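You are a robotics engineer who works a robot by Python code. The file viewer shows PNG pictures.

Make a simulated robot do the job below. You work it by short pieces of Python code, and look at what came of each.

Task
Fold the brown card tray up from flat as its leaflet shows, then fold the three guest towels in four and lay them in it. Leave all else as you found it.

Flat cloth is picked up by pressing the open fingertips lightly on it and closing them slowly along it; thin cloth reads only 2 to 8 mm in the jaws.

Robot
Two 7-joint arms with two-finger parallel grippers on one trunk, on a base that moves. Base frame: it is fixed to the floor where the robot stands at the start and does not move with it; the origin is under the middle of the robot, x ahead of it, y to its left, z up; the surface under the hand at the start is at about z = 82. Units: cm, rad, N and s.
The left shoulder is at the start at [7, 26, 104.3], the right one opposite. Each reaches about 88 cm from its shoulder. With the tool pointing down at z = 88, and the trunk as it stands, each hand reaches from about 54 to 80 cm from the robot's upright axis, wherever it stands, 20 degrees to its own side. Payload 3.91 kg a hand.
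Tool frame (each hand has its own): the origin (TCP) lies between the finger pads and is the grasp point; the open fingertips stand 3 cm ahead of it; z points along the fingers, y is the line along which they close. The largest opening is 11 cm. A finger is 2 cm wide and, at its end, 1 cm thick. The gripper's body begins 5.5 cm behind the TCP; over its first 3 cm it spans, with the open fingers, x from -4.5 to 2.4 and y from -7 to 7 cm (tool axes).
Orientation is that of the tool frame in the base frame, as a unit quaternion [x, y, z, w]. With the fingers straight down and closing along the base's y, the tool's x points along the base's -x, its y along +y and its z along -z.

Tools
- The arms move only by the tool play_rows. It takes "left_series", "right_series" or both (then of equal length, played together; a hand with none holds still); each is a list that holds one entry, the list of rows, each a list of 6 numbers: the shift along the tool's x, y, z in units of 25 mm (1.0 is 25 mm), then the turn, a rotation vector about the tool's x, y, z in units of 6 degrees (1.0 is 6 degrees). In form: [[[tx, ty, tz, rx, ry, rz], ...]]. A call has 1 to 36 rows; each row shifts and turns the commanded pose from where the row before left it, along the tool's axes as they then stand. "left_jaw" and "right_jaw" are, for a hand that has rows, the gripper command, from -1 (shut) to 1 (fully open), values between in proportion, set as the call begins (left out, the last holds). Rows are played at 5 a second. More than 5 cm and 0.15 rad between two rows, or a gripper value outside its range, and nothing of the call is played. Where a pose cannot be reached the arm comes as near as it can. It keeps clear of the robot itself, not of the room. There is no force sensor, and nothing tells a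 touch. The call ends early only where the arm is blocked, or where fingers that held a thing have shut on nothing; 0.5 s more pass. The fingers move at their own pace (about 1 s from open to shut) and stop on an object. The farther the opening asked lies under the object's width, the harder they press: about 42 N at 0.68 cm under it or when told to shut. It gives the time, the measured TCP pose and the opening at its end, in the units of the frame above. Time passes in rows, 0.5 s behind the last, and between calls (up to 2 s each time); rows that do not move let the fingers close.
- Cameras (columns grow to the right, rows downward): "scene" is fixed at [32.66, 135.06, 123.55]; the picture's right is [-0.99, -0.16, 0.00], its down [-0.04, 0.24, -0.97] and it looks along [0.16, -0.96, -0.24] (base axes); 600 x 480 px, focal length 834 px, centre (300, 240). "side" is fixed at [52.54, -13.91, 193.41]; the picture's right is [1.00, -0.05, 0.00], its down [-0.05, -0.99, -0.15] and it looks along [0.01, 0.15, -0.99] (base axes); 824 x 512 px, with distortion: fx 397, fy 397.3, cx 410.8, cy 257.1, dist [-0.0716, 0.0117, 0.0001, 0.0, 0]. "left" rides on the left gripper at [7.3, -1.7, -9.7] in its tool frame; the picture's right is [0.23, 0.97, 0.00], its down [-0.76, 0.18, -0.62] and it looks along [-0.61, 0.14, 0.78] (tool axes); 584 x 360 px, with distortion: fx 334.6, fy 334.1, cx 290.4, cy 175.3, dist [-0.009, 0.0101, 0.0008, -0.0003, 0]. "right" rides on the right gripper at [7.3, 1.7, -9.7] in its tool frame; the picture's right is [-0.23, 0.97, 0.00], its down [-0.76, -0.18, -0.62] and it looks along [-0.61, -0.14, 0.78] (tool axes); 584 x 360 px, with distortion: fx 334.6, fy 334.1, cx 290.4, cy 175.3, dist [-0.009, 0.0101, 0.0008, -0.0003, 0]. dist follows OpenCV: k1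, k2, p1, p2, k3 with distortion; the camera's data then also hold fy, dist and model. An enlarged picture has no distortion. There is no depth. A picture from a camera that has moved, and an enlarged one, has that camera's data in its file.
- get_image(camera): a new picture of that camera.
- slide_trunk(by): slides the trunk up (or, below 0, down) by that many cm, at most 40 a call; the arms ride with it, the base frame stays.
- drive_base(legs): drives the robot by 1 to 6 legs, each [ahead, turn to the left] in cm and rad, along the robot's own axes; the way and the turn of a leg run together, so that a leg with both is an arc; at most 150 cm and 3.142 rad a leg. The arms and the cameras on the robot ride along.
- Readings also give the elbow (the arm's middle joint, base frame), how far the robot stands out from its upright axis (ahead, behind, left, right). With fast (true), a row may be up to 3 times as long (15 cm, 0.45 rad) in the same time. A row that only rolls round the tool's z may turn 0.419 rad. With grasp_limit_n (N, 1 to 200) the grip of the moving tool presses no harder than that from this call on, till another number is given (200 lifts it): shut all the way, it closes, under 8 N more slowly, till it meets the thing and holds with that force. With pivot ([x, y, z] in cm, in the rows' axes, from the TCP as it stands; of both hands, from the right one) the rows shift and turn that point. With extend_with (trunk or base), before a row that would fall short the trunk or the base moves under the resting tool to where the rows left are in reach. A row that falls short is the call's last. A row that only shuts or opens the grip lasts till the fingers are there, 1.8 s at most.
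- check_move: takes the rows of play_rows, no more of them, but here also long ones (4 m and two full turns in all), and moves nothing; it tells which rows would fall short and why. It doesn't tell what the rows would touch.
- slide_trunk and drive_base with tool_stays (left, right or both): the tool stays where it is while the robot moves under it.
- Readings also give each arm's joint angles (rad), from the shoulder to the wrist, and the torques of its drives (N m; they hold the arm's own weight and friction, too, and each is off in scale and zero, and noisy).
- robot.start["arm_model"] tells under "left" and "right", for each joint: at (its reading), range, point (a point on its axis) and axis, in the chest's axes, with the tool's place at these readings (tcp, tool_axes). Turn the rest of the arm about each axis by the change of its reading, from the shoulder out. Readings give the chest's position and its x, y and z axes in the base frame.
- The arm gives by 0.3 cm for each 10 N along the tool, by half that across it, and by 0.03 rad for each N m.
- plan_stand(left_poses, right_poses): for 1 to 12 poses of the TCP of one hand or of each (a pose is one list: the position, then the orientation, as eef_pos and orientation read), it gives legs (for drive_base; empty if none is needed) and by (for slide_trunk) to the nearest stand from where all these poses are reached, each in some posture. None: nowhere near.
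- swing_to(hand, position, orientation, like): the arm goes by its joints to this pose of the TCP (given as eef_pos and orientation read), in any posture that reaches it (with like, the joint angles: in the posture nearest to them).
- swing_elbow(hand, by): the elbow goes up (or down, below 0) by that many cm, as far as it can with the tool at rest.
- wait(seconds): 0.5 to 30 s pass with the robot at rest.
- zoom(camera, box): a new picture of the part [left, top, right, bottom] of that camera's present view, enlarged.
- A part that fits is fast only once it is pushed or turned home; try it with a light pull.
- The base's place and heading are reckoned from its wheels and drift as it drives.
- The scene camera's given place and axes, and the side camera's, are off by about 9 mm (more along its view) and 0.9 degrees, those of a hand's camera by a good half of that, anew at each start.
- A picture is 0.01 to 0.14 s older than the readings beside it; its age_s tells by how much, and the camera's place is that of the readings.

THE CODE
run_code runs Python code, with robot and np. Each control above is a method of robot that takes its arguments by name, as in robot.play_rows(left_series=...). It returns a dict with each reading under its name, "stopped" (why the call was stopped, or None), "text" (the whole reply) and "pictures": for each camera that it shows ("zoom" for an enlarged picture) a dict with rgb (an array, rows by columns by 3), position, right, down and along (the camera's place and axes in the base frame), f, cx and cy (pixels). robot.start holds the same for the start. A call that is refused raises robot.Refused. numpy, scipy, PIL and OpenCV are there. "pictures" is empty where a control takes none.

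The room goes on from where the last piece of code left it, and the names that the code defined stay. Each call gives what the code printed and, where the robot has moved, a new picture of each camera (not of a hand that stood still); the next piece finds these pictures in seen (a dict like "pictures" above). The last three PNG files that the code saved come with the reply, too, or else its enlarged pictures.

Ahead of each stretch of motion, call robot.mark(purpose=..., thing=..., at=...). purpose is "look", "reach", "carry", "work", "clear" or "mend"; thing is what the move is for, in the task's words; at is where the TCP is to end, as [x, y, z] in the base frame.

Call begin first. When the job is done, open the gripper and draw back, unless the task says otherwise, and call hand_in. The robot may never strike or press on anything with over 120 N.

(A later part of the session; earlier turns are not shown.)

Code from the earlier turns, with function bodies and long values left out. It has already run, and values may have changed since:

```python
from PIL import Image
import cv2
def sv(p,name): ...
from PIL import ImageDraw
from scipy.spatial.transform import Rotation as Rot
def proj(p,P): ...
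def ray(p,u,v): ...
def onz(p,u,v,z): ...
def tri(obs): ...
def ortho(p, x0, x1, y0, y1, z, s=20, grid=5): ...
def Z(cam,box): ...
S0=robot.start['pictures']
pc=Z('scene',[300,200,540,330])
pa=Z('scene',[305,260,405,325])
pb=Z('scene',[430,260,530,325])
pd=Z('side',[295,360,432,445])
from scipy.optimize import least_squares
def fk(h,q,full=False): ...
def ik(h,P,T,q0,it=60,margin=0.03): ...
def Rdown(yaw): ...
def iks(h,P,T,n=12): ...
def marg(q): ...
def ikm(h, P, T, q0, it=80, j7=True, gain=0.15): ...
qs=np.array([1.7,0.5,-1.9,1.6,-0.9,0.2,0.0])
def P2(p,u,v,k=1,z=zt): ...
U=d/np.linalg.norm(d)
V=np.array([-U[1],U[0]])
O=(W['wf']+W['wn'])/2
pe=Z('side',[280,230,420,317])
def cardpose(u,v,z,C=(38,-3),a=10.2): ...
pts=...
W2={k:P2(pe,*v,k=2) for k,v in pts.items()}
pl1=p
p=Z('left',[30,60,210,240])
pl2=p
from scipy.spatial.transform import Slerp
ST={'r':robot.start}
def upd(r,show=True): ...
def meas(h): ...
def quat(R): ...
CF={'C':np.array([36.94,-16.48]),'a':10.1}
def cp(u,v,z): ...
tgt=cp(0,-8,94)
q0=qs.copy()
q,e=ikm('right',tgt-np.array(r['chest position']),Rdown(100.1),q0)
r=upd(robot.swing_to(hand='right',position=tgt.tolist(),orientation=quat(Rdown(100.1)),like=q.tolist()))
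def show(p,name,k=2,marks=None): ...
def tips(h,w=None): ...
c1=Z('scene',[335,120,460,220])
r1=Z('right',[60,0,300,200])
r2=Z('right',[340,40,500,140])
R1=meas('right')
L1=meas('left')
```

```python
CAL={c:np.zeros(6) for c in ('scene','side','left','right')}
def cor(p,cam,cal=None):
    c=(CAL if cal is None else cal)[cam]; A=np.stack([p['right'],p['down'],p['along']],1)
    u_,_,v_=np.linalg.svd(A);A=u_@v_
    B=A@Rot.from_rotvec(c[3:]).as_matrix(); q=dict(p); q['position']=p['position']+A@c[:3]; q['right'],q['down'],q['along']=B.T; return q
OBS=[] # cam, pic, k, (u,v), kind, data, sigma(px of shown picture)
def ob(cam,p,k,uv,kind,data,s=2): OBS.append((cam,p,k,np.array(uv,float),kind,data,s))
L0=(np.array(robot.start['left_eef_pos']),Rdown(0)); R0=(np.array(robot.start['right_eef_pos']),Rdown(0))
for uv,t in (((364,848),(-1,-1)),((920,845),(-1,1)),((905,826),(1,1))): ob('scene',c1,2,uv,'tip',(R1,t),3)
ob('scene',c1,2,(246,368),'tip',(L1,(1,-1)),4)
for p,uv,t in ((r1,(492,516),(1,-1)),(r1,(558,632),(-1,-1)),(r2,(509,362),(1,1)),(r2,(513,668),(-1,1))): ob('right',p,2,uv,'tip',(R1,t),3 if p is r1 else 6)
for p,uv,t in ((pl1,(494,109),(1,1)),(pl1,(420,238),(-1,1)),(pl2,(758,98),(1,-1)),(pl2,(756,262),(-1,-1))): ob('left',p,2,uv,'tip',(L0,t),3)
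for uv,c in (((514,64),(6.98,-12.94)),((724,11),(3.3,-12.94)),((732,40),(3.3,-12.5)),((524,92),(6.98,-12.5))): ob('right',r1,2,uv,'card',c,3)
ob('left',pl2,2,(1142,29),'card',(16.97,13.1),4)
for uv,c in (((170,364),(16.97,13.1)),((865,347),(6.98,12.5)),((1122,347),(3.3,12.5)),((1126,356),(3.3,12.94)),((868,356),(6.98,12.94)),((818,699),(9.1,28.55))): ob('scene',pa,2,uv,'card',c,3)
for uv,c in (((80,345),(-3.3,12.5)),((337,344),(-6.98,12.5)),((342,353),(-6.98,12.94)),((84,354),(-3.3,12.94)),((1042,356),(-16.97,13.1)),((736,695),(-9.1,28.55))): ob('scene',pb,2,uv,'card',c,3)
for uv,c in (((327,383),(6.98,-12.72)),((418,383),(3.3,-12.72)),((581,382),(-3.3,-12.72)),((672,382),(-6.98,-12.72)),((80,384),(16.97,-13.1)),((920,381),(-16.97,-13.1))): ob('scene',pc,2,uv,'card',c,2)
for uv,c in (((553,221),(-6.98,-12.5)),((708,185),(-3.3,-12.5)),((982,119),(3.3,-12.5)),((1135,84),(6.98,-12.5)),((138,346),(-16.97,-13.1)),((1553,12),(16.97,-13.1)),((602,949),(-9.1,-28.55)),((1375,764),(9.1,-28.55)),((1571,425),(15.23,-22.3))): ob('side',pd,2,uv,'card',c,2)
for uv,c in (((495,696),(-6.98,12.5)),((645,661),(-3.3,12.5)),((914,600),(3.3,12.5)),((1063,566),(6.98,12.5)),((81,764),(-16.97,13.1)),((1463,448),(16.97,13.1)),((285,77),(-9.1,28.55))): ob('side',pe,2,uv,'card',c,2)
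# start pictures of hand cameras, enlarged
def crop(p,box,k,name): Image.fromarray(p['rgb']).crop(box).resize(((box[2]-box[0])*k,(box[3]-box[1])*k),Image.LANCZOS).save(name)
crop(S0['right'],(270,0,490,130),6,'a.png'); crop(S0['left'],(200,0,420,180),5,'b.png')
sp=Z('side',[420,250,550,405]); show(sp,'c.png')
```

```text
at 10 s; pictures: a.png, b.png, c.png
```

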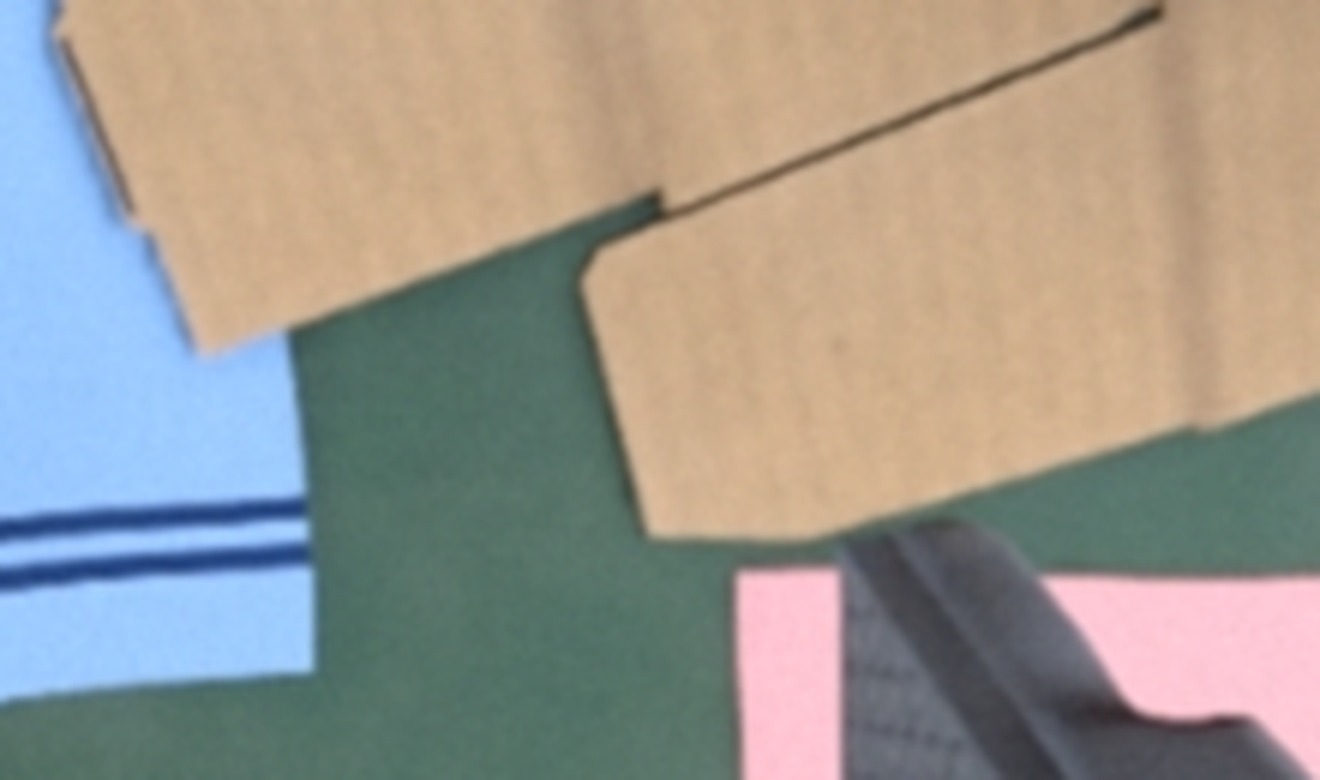

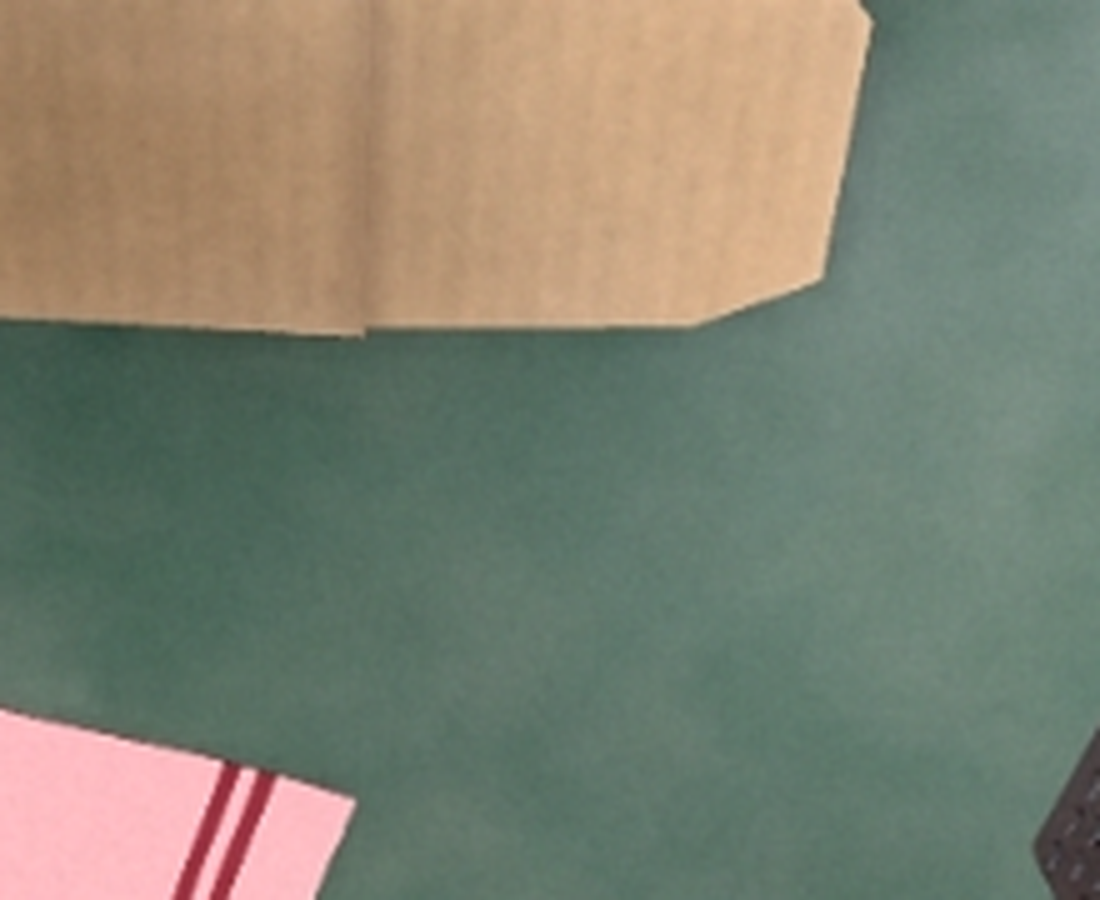

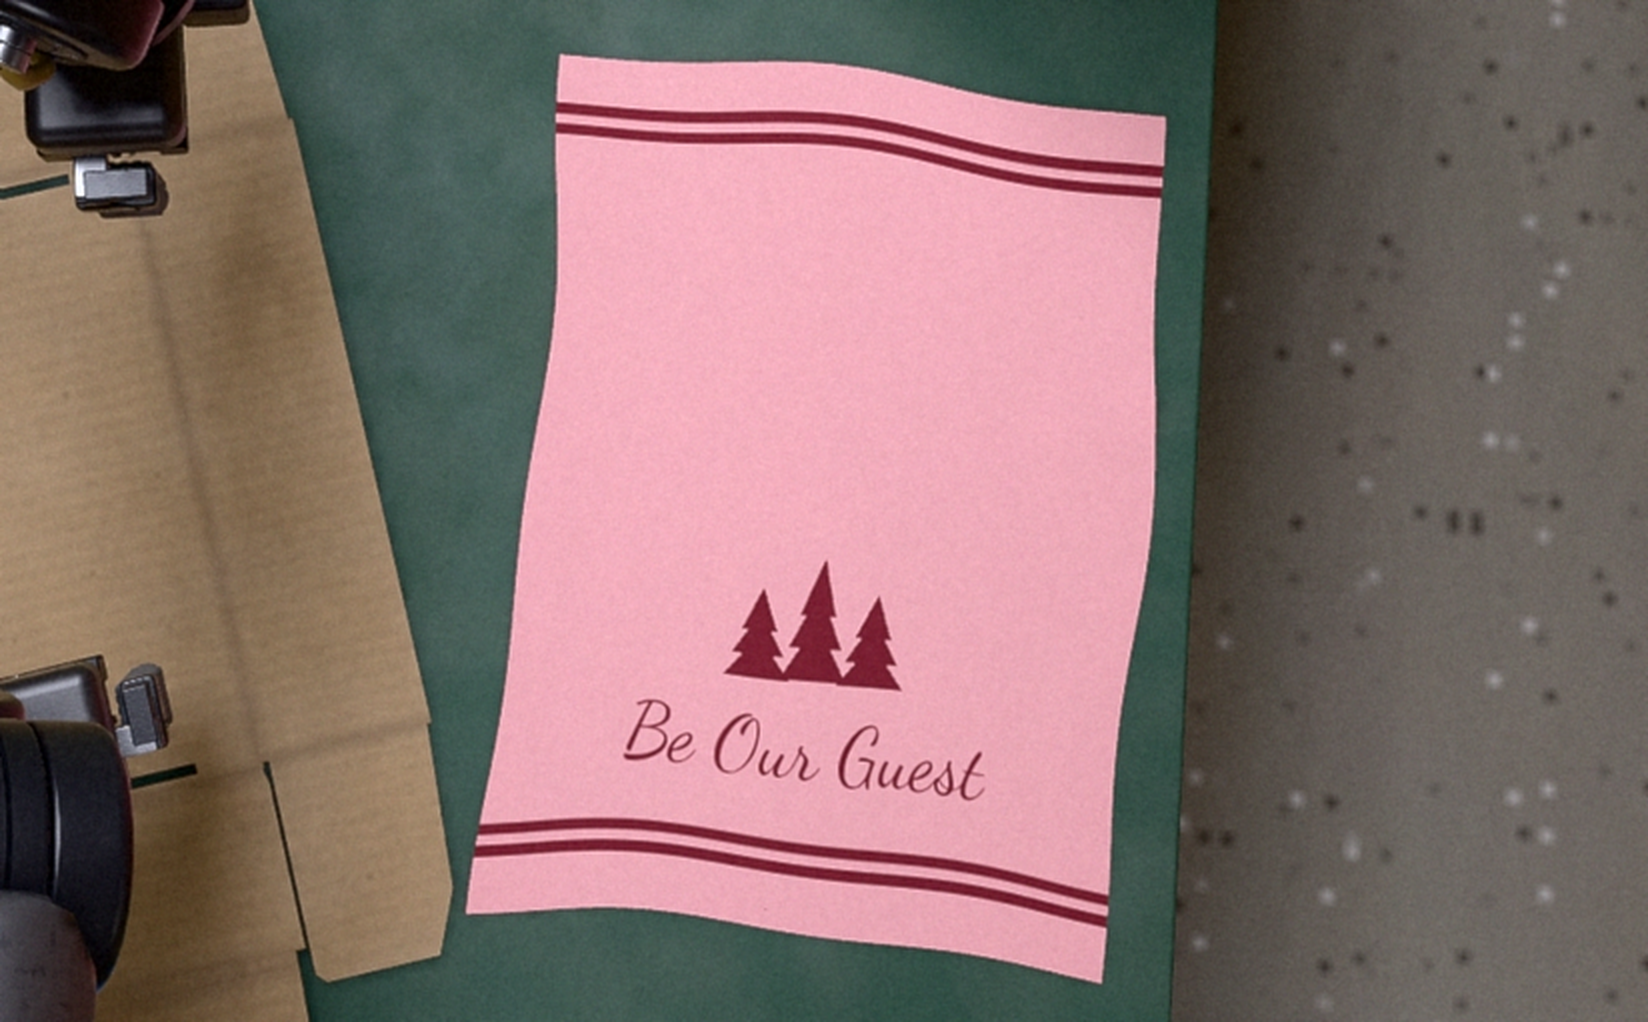

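```python
def obc(cam,p,box,k,uv,kind,data,s=0.5): ob(cam,p,1,((uv[0]+.5)/k-.5+box[0],(uv[1]+.5)/k-.5+box[1]),kind,data,s)
B=(270,0)
for uv,c in (((648,538),(15.23,-22.3)),((1203,433),(16.97,-13.1)),((1162,9),(9.9,-13.1)),((203,358),(9.1,-28.55))): obc('right',S0['right'],B,6,uv,'card',c,0.7)
obc('right',S0['right'],B,6,(735,570),'free','pinkNR'); obc('right',S0['right'],B,6,(316,671),'free','blueFL')
B=(200,0)
for uv,c in (((823,278),(15.23,22.3)),((872,22),(10.45,22.3)),((364,337),(16.97,13.1))): obc('left',S0['left'],B,5,uv,'card',c,0.6)
obc('left',S0['left'],B,5,(356,799),'free','pinkNL')
ob('side',sp,2,(560,54),'free','pinkNL');ob('side',sp,2,(466,913),'free','pinkNR');ob('side',pd,2,(1646,701),'free','blueFL',3);ob('side',pd,2,(94,502),'free','blueNL')
ob('scene',pc,2,(83,341),'free','pinkNR');ob('scene',pc,2,(104,299),'free','blueFL');ob('scene',pc,2,(942,365),'free','blueNL')
FN=['pinkNR','pinkNL','blueFL','blueNL']; F0=np.array([[57,-34.1],[63.1,1.8],[57.2,-42],[21.3,-35.8]])
cams=['scene','side','left','right']
def unpack(x):
    cal={c:x[6*i:6*i+6] for i,c in enumerate(cams)}; return cal,x[24:33],x[33:41].reshape(4,2)
def res(x,det=False):
    cal,g,F=unpack(x); cx,cy,a,z,sc,hw,hg,dzr,dzt=g; out=[]
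    for cam,p,k,uv,kind,data,s in OBS:
        if kind=='tip': (P,R),t=data; X=P+R@np.array([t[0]*hw,t[1]*hg,3])
        elif kind=='card': X=cardpose(data[0]*sc,data[1]*sc,z+(dzr*max(0,-data[1]-13.1)/15),(cx,cy),a)
        else: X=np.r_[F[FN.index(data)],z+dzt]
        e=((proj(cor(p,cam,cal),X)+.5)*k-.5-uv)/s; out+=list(e)
        if det and np.abs(e).max()>2: print(cam,kind,data if kind!='tip' else data[1],e)
    for c in cams:
        s=1 if c in('scene','side') else .55
        out+=list(cal[c][:3]/(np.array([.5,.5,.8])*s))+list(cal[c][3:]/(.009*s))
    out+=[(sc-1)/.02,(hw-1)/.05,(hg-5.55)/.05,dzr/.3,(dzt+.15)/.15]
    return np.array(out)
x0=np.r_[np.zeros(24),36.9,-16.5,10.1,82.35,1,1,5.5,0,-.1,F0.ravel()]
s=least_squares(res,x0,loss='soft_l1'); cal,g,F=unpack(s.x); res(s.x,True)
sd=np.sqrt(np.diag(np.linalg.inv(s.jac.T@s.jac)))
for c in cams: print(c,cal[c][:3],np.degrees(cal[c][3:]))
print(g.round(3).tolist(),sd[24:33].round(3).tolist(),F,s.cost)
CAL.update(cal)
```

```text
scene [ 0.29  0.43 -0.22] [0.34 0.15 0.12]
side [-0.07 -0.01  0.5 ] [ 0.07 -0.1   0.74]
left [-0.6  -0.08 -0.48] [-0.15  0.    0.13]
right [ 0.31 -0.31 -0.2 ] [0.11 0.31 0.1 ]
[36.501, -16.037, 9.459, 82.257, 0.997, 0.988, 5.59, 0.109, -0.17] [0.032, 0.045, 0.118, 0.046, 0.002, 0.017, 0.028, 0.125, 0.059] [[ 56.25 -33.96]
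 [ 62.85   1.72]
 [ 56.47 -41.71]
 [ 20.79 -35.14]] 20.843007818729593
at 10 s; pictures: none, as the robot has not moved
```

```python
ZC=82.26; ZT=81.97
CF={'C':np.array([36.5,-16.04]),'a':9.46}
CMD={}
def jaw(w): return float(np.clip(2*w/11-1,-1,1))
def rows_of(start,poses):
    out=[];P0,R0=start
    for P,R in poses:
        out.append(list(R0.T@(np.asarray(P)-P0)/2.5)+list(np.degrees(Rot.from_matrix(R0.T@R).as_rotvec())/6)); P0,R0=np.asarray(P,float),R
    return [[float(x) for x in r] for r in out]
def path(start,wps,n=None,v=3.0,ease=True,blend=0.0,w=0.125):
    """poses through waypoints; corners rounded by blend cm; v = top cm per row"""
    Ps=[start[0]]+[np.asarray(p,float) for p,_ in wps]; Rs=[start[1]]+[r for _,r in wps]
    seg=np.array([max(np.linalg.norm(Ps[i+1]-Ps[i])/v,Rot.from_matrix(Rs[i].T@Rs[i+1]).magnitude()/w,1e-4) for i in range(len(wps))])
    S=np.r_[0,np.cumsum(seg)]; sl=Slerp(S,Rot.from_matrix(np.array(Rs))); Ps=np.array(Ps)
    def pos(s): return np.array([np.interp(s,S,Ps[:,k]) for k in range(3)])
    if n is None: n=int(np.ceil(S[-1]*(1.25 if ease else 1)))+(1 if ease else 0)
    t=np.arange(1,n+1)/n
    if ease:
        a=0.2; t=np.where(t<a,t*t/(2*a),np.where(t>1-a,1-a-(1-t)**2/(2*a),t-a/2))/(1-a)
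    out=[]
    for s in np.clip(t*S[-1],0,S[-1]):
        b=min(blend/v,s,S[-1]-s)
        P=np.mean([pos(s+d) for d in np.linspace(-b,b,9)],0) if b>0 else pos(s)
        out.append((P,sl(s).as_matrix()))
    return out
def play(left=None,right=None,lw=None,rw=None,show=True,check=False,**kw):
    n=max(len(left or []),len(right or [])); args={}; seqs={}
    for h,ps,w in (('left',left,lw),('right',right,rw)):
        if ps is None and w is None: continue
        ps=list(ps or []); n=max(n,1)
        ps=ps+[ps[-1] if ps else CMD[h]]*(n-len(ps)); seqs[h]=ps
        args[h+'_series']=[rows_of(CMD[h],ps)]
        if w is not None and not check: args[h+'_jaw']=jaw(w)
    if check: t=robot.check_move(**args)['text']; print(t); return t
    r=upd(robot.play_rows(**args,**kw),show)
    for h,ps in seqs.items():
        CMD[h]=(np.asarray(ps[-1][0],float),ps[-1][1]); P,R=meas(h)
        print('  ',h,'rows',n,'meas-cmd',P-CMD[h][0],np.degrees(Rot.from_matrix(R@CMD[h][1].T).as_rotvec()))
    if r['stopped']: print('STOPPED',r['stopped'])
    return r
def swing(h,P,R,yaw=None,like=None):
    if like is None:
        q0=qs.copy(); q0[6]=np.radians(yaw-180-np.degrees(ST['r']['robot x, y, heading'][2]))*(1 if h=='left' else -1)
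        A=np.array(ST['r']['chest axes']); q,e=ikm(h,A@(np.array(P)-ST['r']['chest position']),A@R,q0); like=q.tolist()
    r=upd(robot.swing_to(hand=h,position=list(map(float,P)),orientation=quat(R),like=like)); CMD[h]=(np.array(P,float),R); return r
CMD['right']=(tgt,Rdown(100.1))
C2=np.array([38.0,-3.0])
hov=cardpose(12.5,8.5,93,C2,9.46)
robot.mark(purpose='reach',thing='far long wall of the brown card tray',at=hov.tolist())
swing('left',hov,Rdown(279.46),yaw=279.46)
RH=Rdown(99.46); P=cp(0,-8,ZC+3-0.3)
robot.mark(purpose='reach',thing='floor of the brown card tray',at=P.tolist())
play(right=path(CMD['right'],[(P+[0,0,1],RH)],v=2)+[(P+[0,0,0.5],RH),(P+[0,0,0.2],RH),(P,RH)],rw=6)
```

```text
t 15.3 stopped None
  left [48.96  7.44 93.  ] [0.645, 0.764, 0.0, 0.001] w 11.0 q [ 1.45  0.12 -2.02  1.53 -1.1  -0.11  1.58] tau [17.14  0.25  7.98  0.92  0.05 -0.11 -0.08]
  right [ 38.39 -24.34  93.98] [0.767, -0.642, 0.001, 0.002] w 11.0 q [ 1.45  0.61 -2.08  2.11 -1.11 -0.37  1.26] tau [18.65  1.95  6.02  4.49 -0.02 -0.09  0.04]
t 17.5 stopped None
  left [48.89  7.47 93.03] [0.647, 0.763, 0.0, 0.002] w 11.0 q [ 1.45  0.12 -2.02  1.53 -1.1  -0.11  1.58] tau [17.05 -0.21  7.45  0.35  0.09 -0.09 -0.05]
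  right [ 37.84 -23.94  85.29] [0.764, -0.645, 0.001, 0.001] w 6.04 q [ 1.25  0.57 -2.09  1.89 -0.97 -0.47  1.08] tau [14.58  3.04  4.54  3.83  0.38 -0.02  0.01]
  TEXT: ["right joints allow a turn about the tool's z of: [1.92, -4.189]"]
   right rows 10 meas-cmd [ 0.03 -0.01  0.33] [-0.16 -0.01  0.2 ]
at 18 s; pictures: scene, right, left, side
```

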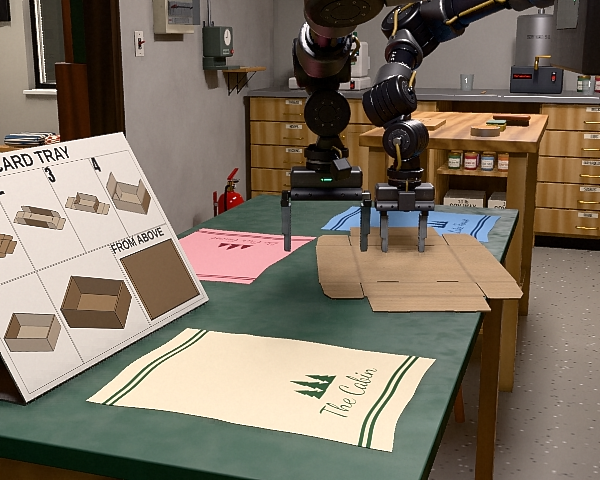

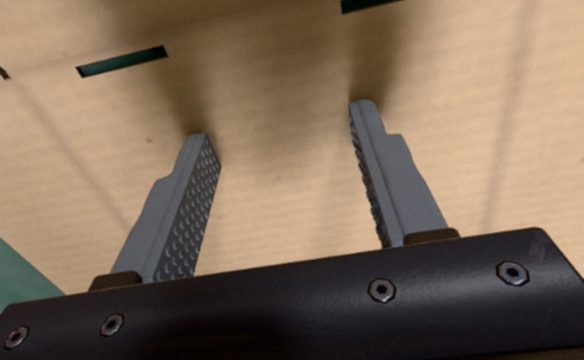

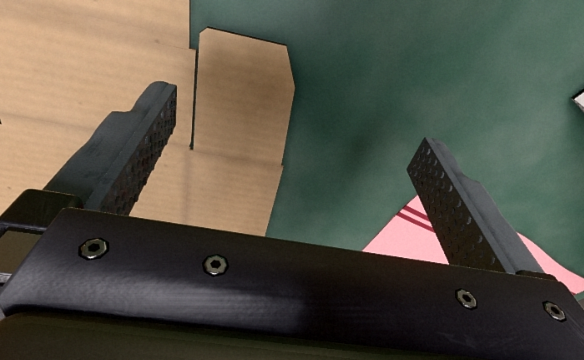

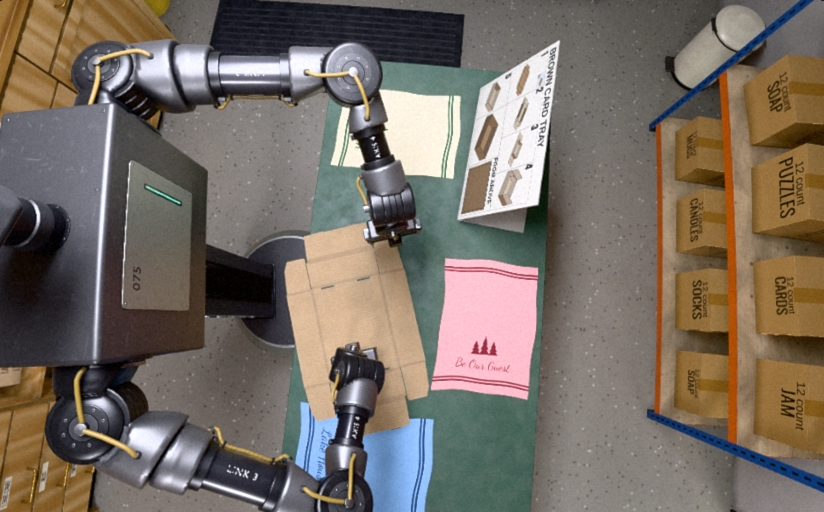

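```python
P=cardpose(0,-8,ZC+3-0.3,C2,9.46)
robot.mark(purpose='carry',thing='brown card tray',at=P.tolist())
play(right=path(CMD['right'],[(P,RH)],v=1.6))
def ZC_(cam,box): return cor(Z(cam,box),cam)
p=ZC_('side',[270,170,460,430]); ortho(p,10,75,-45,35,ZC,s=14).save('a.png')
p=ZC_('scene',[290,200,560,360]); ortho(p,10,75,-45,35,ZC,s=14).save('b.png')
```

```text
t 20.2 stopped None
  left [48.91  7.42 93.02] [0.647, 0.763, 0.0, 0.001] w 11.0 q [ 1.45  0.12 -2.02  1.53 -1.1  -0.11  1.58] tau [17.38  0.4   7.67  0.64 -0.04 -0.06 -0.07]
  right [ 39.31 -11.01  85.29] [0.764, -0.645, 0.0, 0.0] w 6.04 q [ 1.24  0.23 -2.04  1.73 -1.08 -0.4   1.31] tau [16.37 -0.45  5.57  4.2   1.16 -0.4   0.13]
  TEXT: ["right joints allow a turn about the tool's z of: [1.745, -4.538]"]
   right rows 12 meas-cmd [-0.   -0.12  0.33] [0.  0.  0.2]
at 20 s; pictures: scene, right, side, a.png, b.png
```

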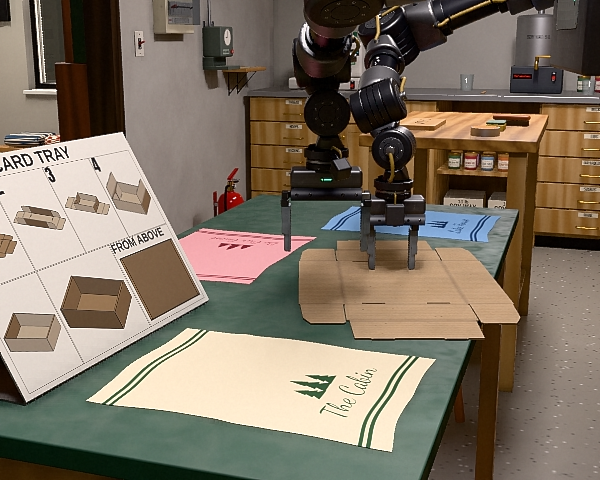

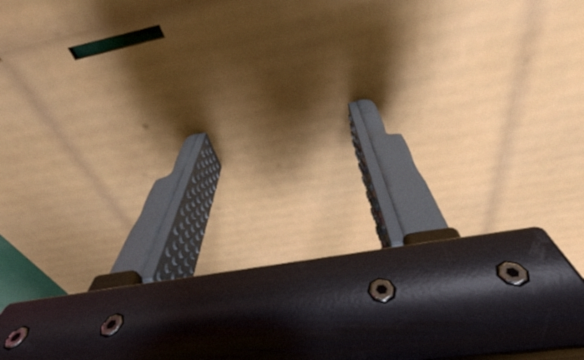

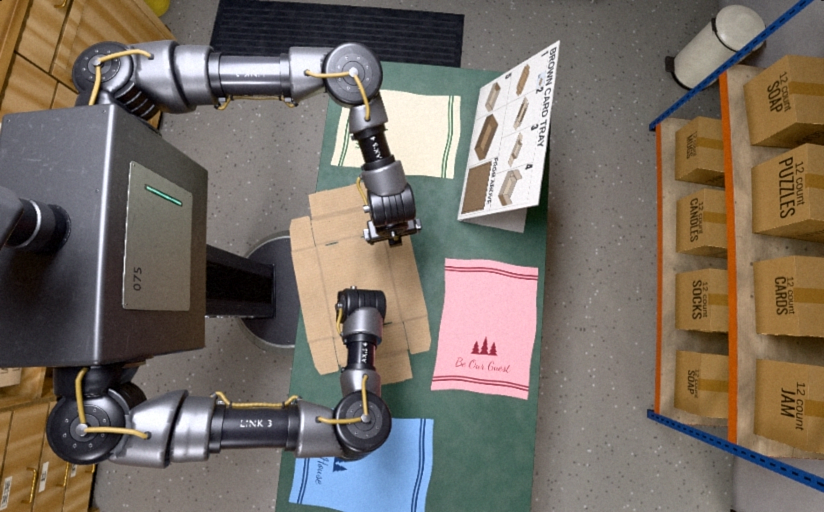

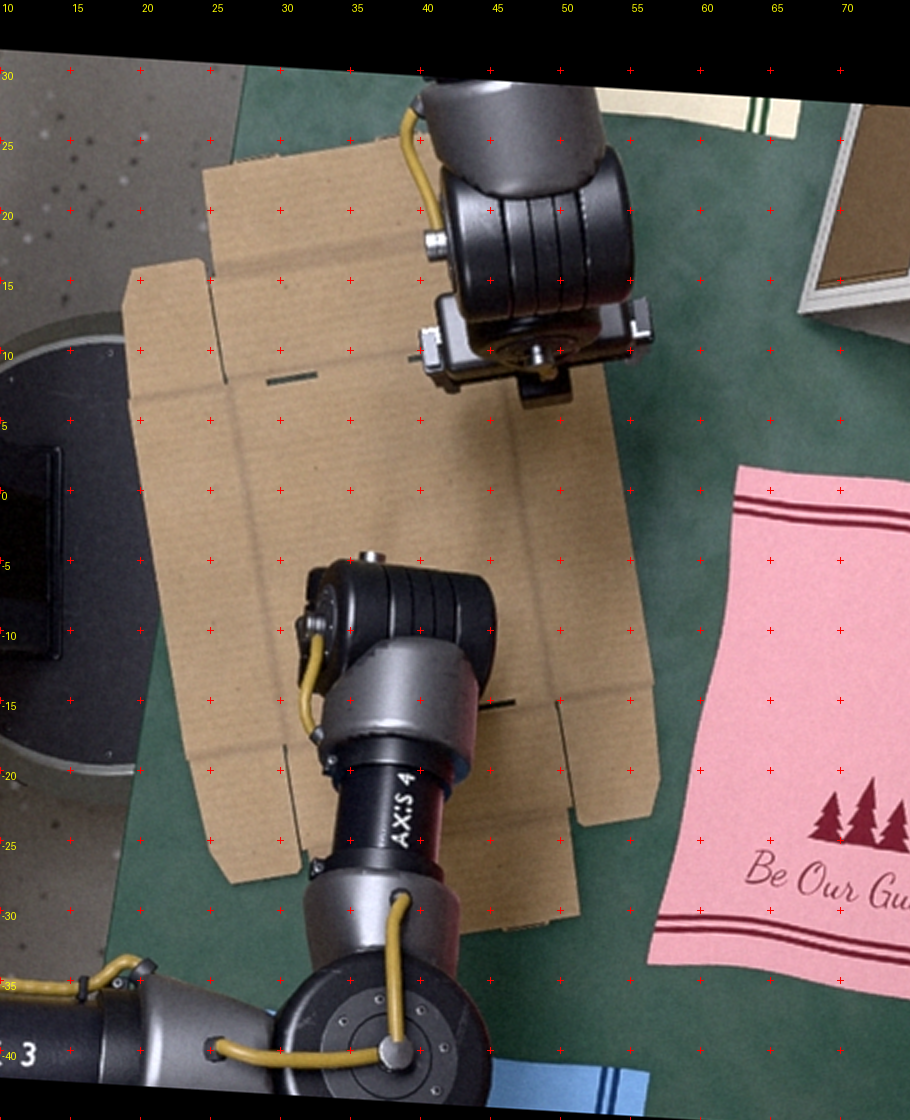

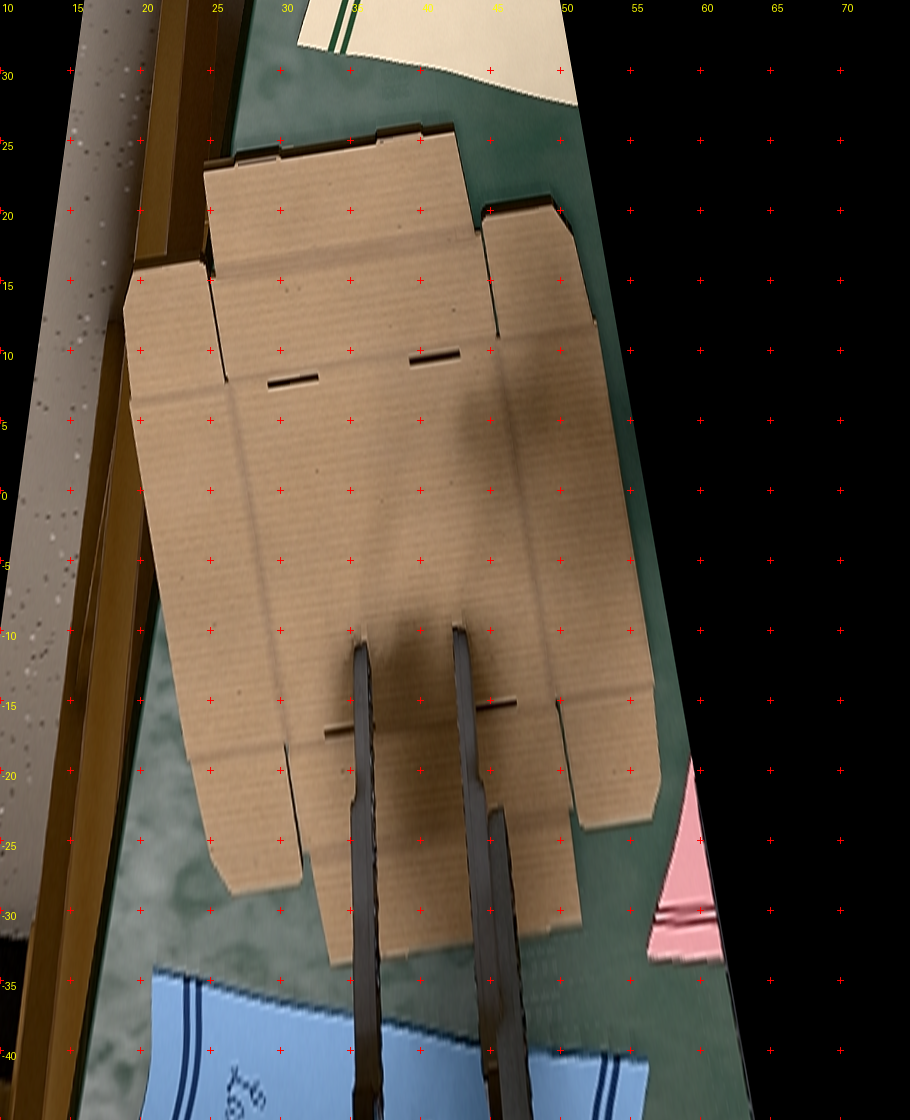

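```python
CF={'C':np.array([37.95,-3.7]),'a':9.3}
def G(cam): return cor(robot.get_image(camera=cam)['pictures'][cam],cam)
def cortho(p,u0,u1,v0,v1,z,s=30,lines=True):
    us=u0+(np.arange(int((u1-u0)*s))+.5)/s; vs=v1-(np.arange(int((v1-v0)*s))+.5)/s
    Uu,Vv=np.meshgrid(us,vs); X=np.moveaxis(cp(Uu,Vv,np.full_like(Uu,z)),0,-1); uv=proj(p,X).astype(np.float32)
    im=Image.fromarray(cv2.remap(p['rgb'],uv[...,0],uv[...,1],cv2.INTER_CUBIC)); d=ImageDraw.Draw(im)
    f=lambda u,v:((u-u0)*s-.5,(v1-v)*s-.5)
    for u in range(int(np.ceil(u0)),int(u1)+1,2): d.text((f(u,0)[0],2),str(u),fill=(255,255,0)); d.line([f(u,v1),f(u,v1-.3)],fill=(255,255,0))
    for v in range(int(np.ceil(v0)),int(v1)+1,2): d.text((2,f(0,v)[1]),str(v),fill=(255,255,0)); d.line([f(u0,v),f(u0+.3,v)],fill=(255,255,0))
    if lines:
      for a in (-1,1):
        for b in (-1,1):
            for u,v in ((16.93,13.07),(9.87,13.07),(15.19,22.25),(9.07,28.47),(6.96,12.47),(3.29,12.47),(6.96,12.9),(3.29,12.9)):
                x,y=f(a*u,b*v); d.ellipse([x-2,y-2,x+2,y+2],outline=(255,0,0))
    return im
p=G('left'); cortho(p,-2,24,-4,24,ZC,s=40).save('a.png')
p=G('right'); cortho(p,-12,14,-16,6,ZC,s=40).save('b.png')
p=ZC_('scene',[290,280,390,345]); show(p,'c.png')
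```

```text
at 20 s; pictures: a.png, b.png, c.png
```

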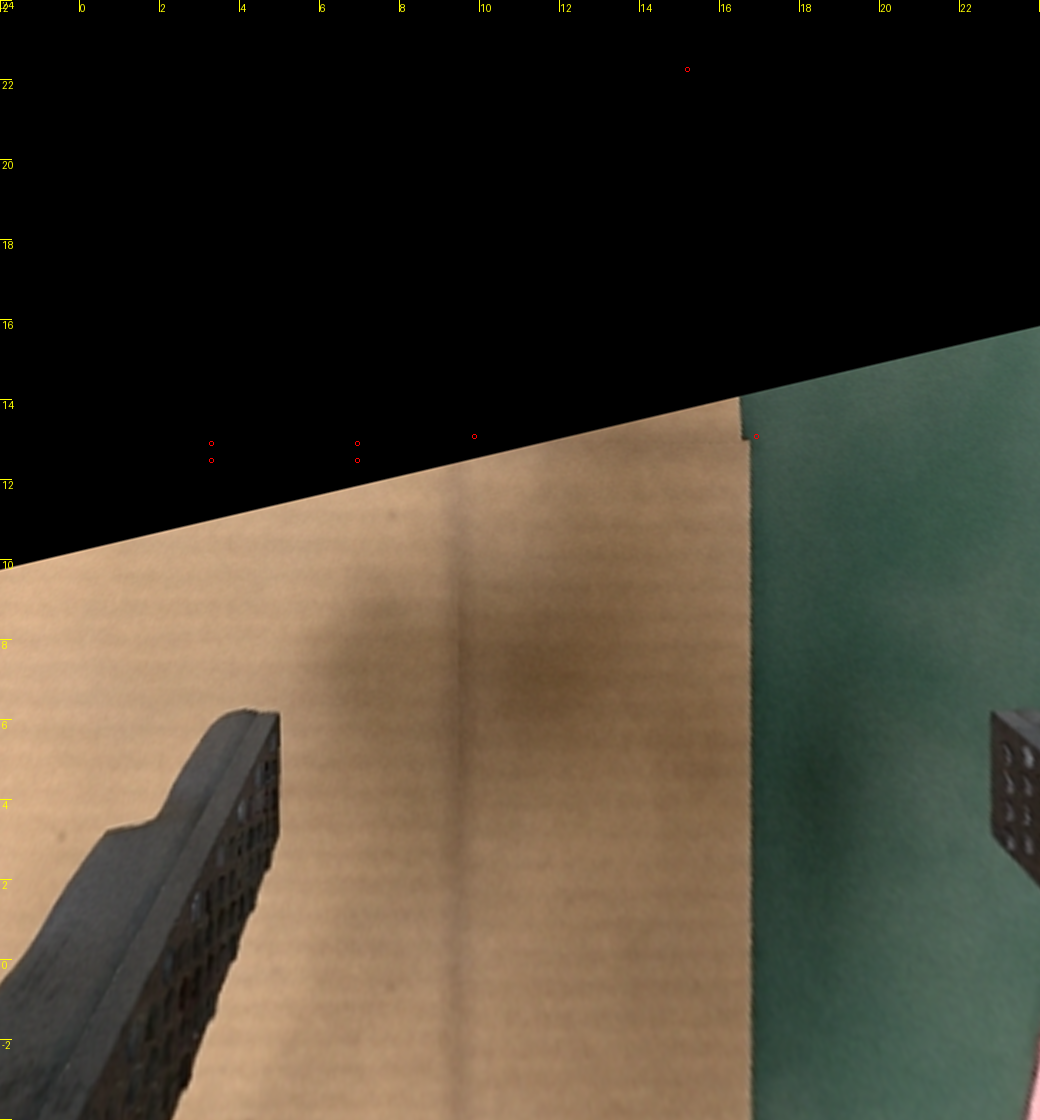

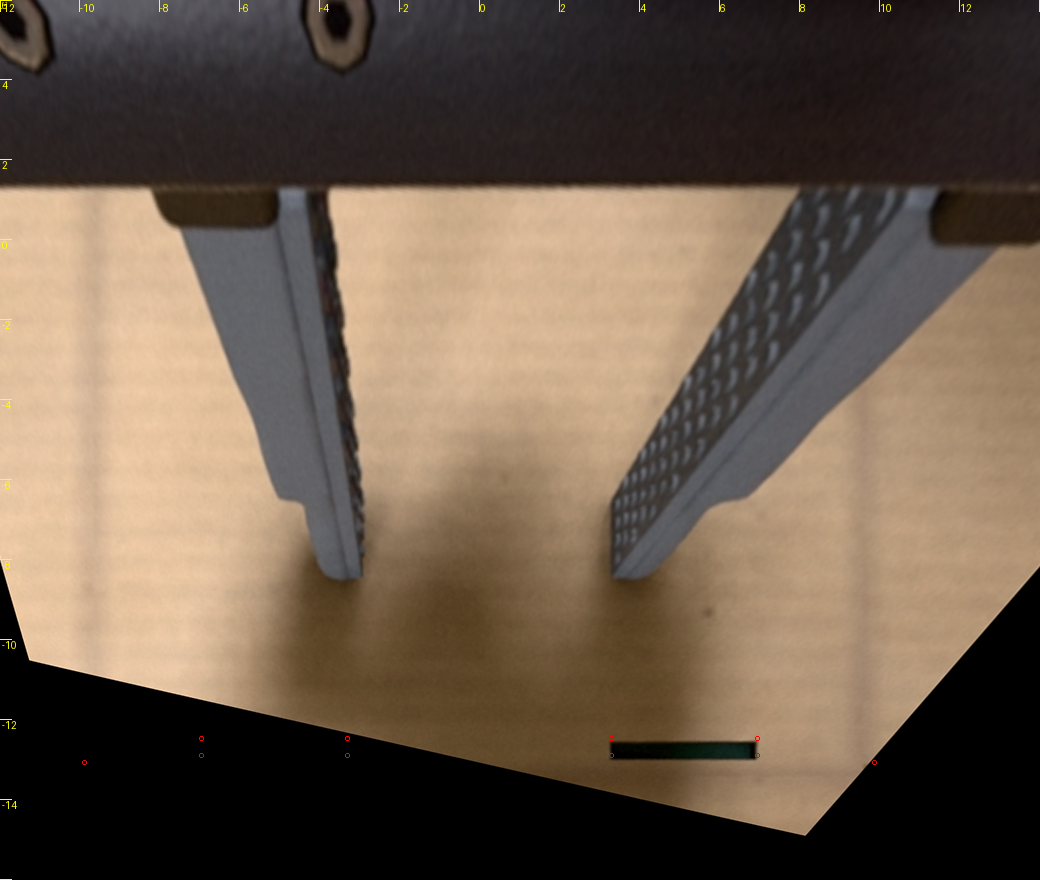

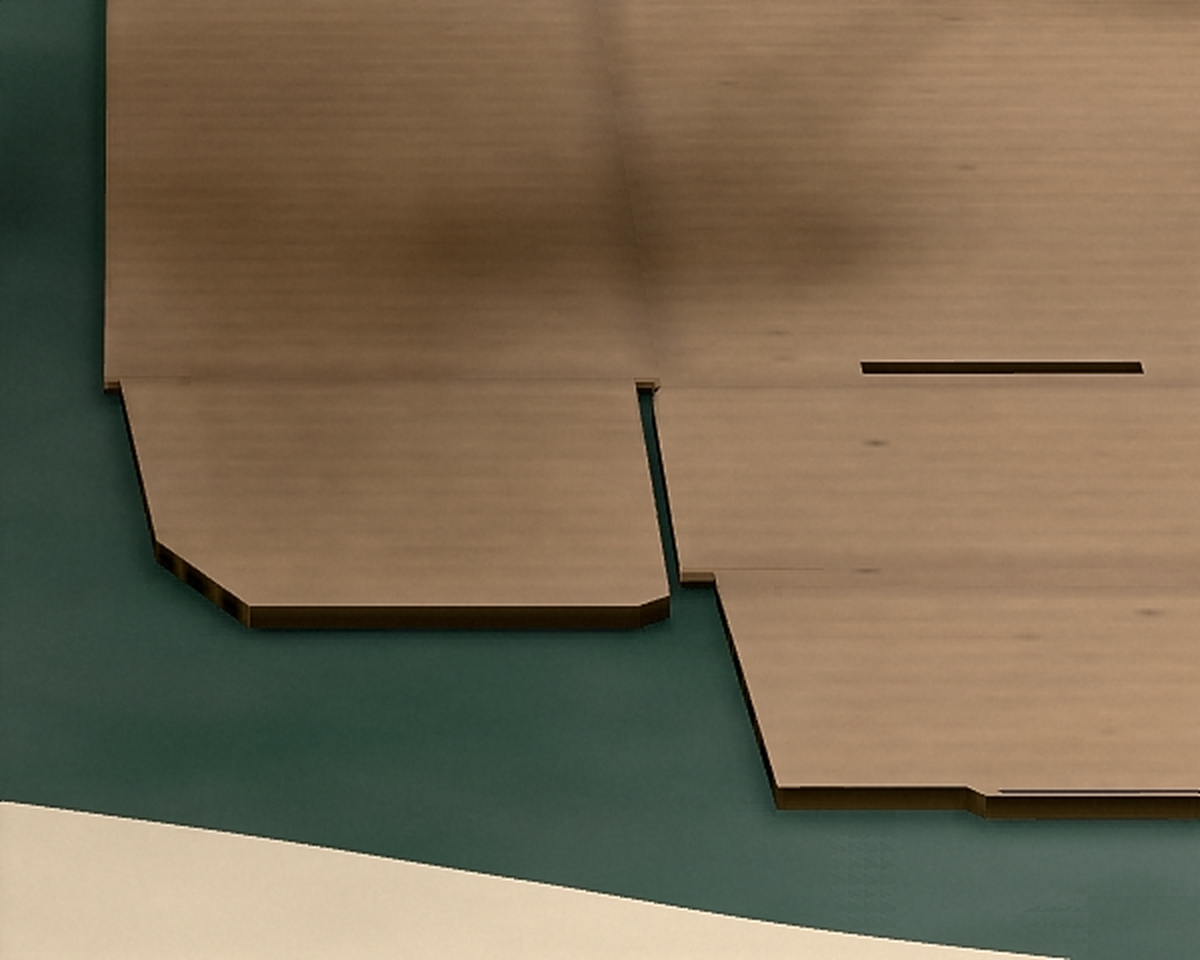

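```python
CF={'C':np.array([37.87,-3.81]),'a':9.55}
def cR(yaw,tu=0,tv=0):
    """tool down, yaw relative to the card; fingers lean toward +u by tu deg, toward +v by tv deg"""
    A=Rot.from_euler('z',CF['a'],degrees=True).as_matrix()
    return A@Rot.from_rotvec(np.radians([tv,-tu,0])).as_matrix()@Rdown(yaw)
def bytip(X,R,side,w,x=0): return (np.asarray(X)-R@np.array([x,side*w/2,3]),R)
Rl=cR(270,tu=-2.4); print(Rl[:,2],Rl[:,1])
goal=bytip(cp(17.5,8.3,ZT-0.05),Rl,1,11)
robot.mark(purpose='reach',thing='far long wall of the brown card tray',at=goal[0].tolist())
Lp=path(CMD['left'],[(goal[0]+[0,0,0.7],Rl)],v=2)+[(goal[0]+[0,0,0.25],Rl),goal]
Rp=path(CMD['right'],[(CMD['right'][0]-[0,0,0.3],CMD['right'][1])],n=len(Lp))
play(left=Lp,right=Rp)
p=G('left'); cortho(p,4,24,-2,14,ZC,s=50).save('a.png')
p=ZC_('scene',[270,240,370,320]); show(p,'b.png')
```

```text
[-0.04 -0.01 -1.  ] [ 0.99  0.17 -0.04]
t 22.7 stopped None
  left [48.36  6.37 85.23] [0.646, 0.763, -0.013, -0.013] w 10.97 q [ 1.3   0.04 -2.09  1.29 -1.   -0.08  1.45] tau [16.6  -0.26  5.64 -0.52  0.33 -0.52 -0.11]
  right [ 39.31 -11.    85.28] [0.764, -0.645, 0.001, 0.001] w 6.04 q [ 1.23  0.23 -2.04  1.72 -1.08 -0.4   1.31] tau [12.97 -1.36  4.55  3.9   1.35  0.19  0.  ]
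  TEXT: ["left joints allow a turn about the tool's z of: [4.712, -1.92]", "right joints allow a turn about the tool's z of: [1.745, -4.538]"]
   left rows 8 meas-cmd [-0.1  -0.02  0.08] [ 0.22 -0.27 -0.06]
   right rows 8 meas-cmd [-0.   -0.11  0.62] [-0.16 -0.01  0.2 ]
at 23 s; pictures: scene, left, side, a.png, b.png
```

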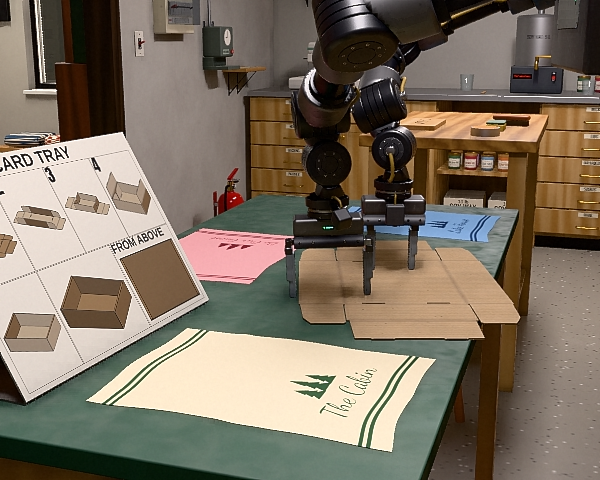

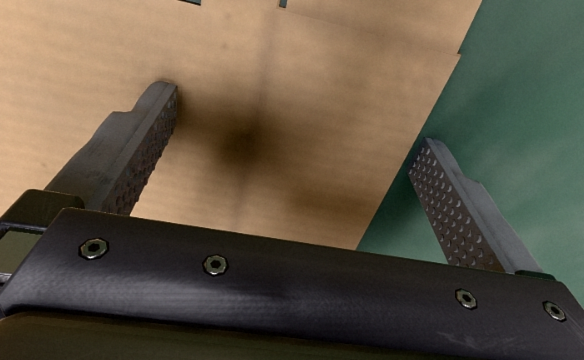

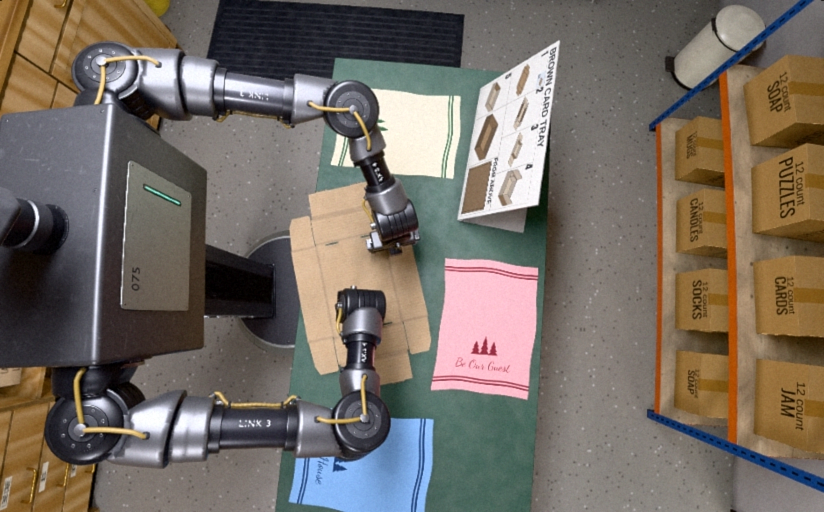

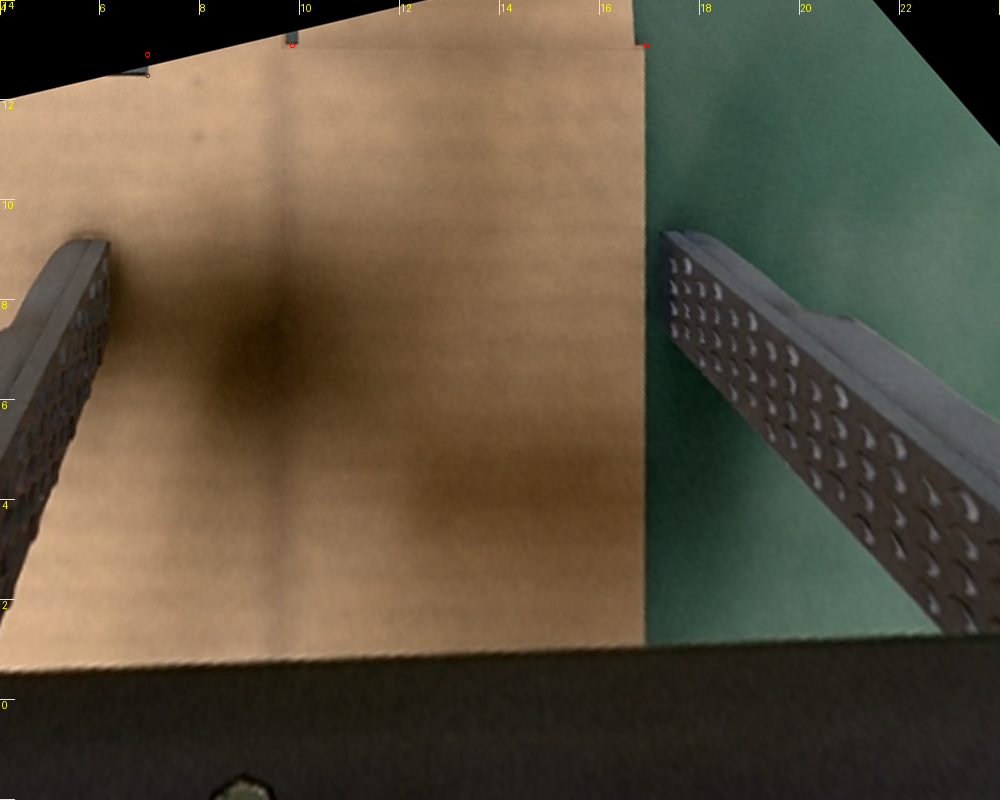

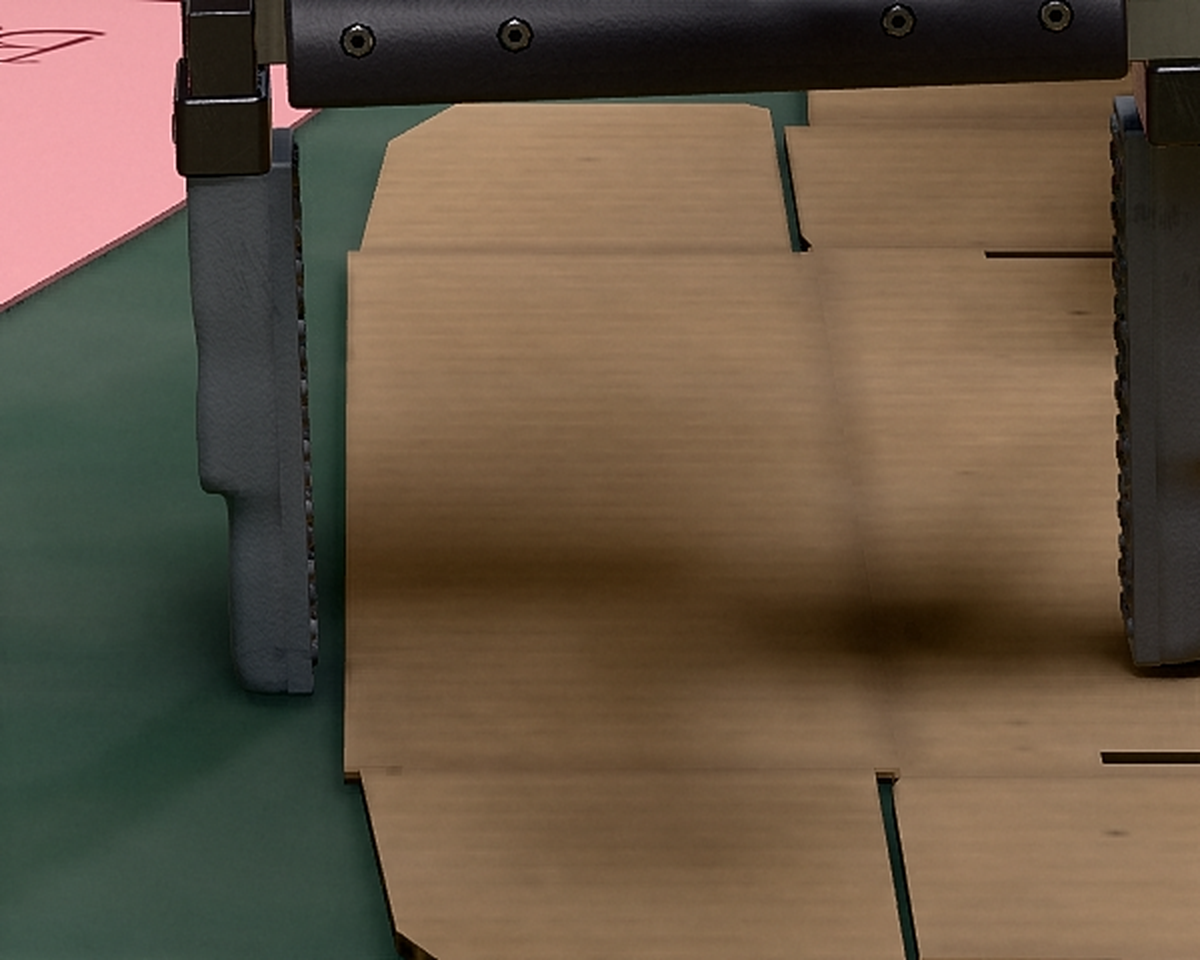

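```python
HU=9.75; HZ=82.12
def arcpt(s,th,rad,v,off=-0.15):
    t=np.radians(th); return cp(s*(HU+rad*np.cos(t)-off*np.sin(t)),v,HZ+rad*np.sin(t)+off*np.cos(t))
seq=[bytip(cp(17.1,8.3,ZT-0.03),Rl,1,11),bytip(cp(16.85,8.3,ZT-0.03),Rl,1,11),bytip(cp(16.72,8.3,ZT-0.03),Rl,1,11)]
for th in (2,5,9,14,20,27,35): seq.append(bytip(arcpt(1,th,6.95-0.002*th,8.3),Rl,1,11))
robot.mark(purpose='work',thing='far long wall of the brown card tray',at=seq[-1][0].tolist())
play(left=seq)
p=ZC_('scene',[270,230,390,326]); show(p,'b.png')
p=G('right'); cortho(p,-12,14,-16,6,ZC,s=30).save('a.png')
```

```text
t 25.0 stopped None
  left [46.52  6.04 89.12] [0.647, 0.763, -0.014, -0.012] w 11.0 q [ 1.36  0.08 -2.03  1.47 -1.08 -0.12  1.56] tau [16.74 -0.32  7.4   0.76 -0.11  0.06 -0.1 ]
  right [ 39.26 -10.94  85.28] [0.765, -0.643, 0.0, 0.0] w 6.04 q [ 1.23  0.22 -2.04  1.72 -1.08 -0.4   1.3 ] tau [14.8   0.15  4.38  3.33  1.06 -0.4   0.19]
  TEXT: ["left joints allow a turn about the tool's z of: [4.712, -1.571]"]
   left rows 10 meas-cmd [ 0.06 -0.01 -0.05] [ 0.06 -0.28 -0.14]
at 25 s; pictures: scene, left, side, b.png, a.png
```

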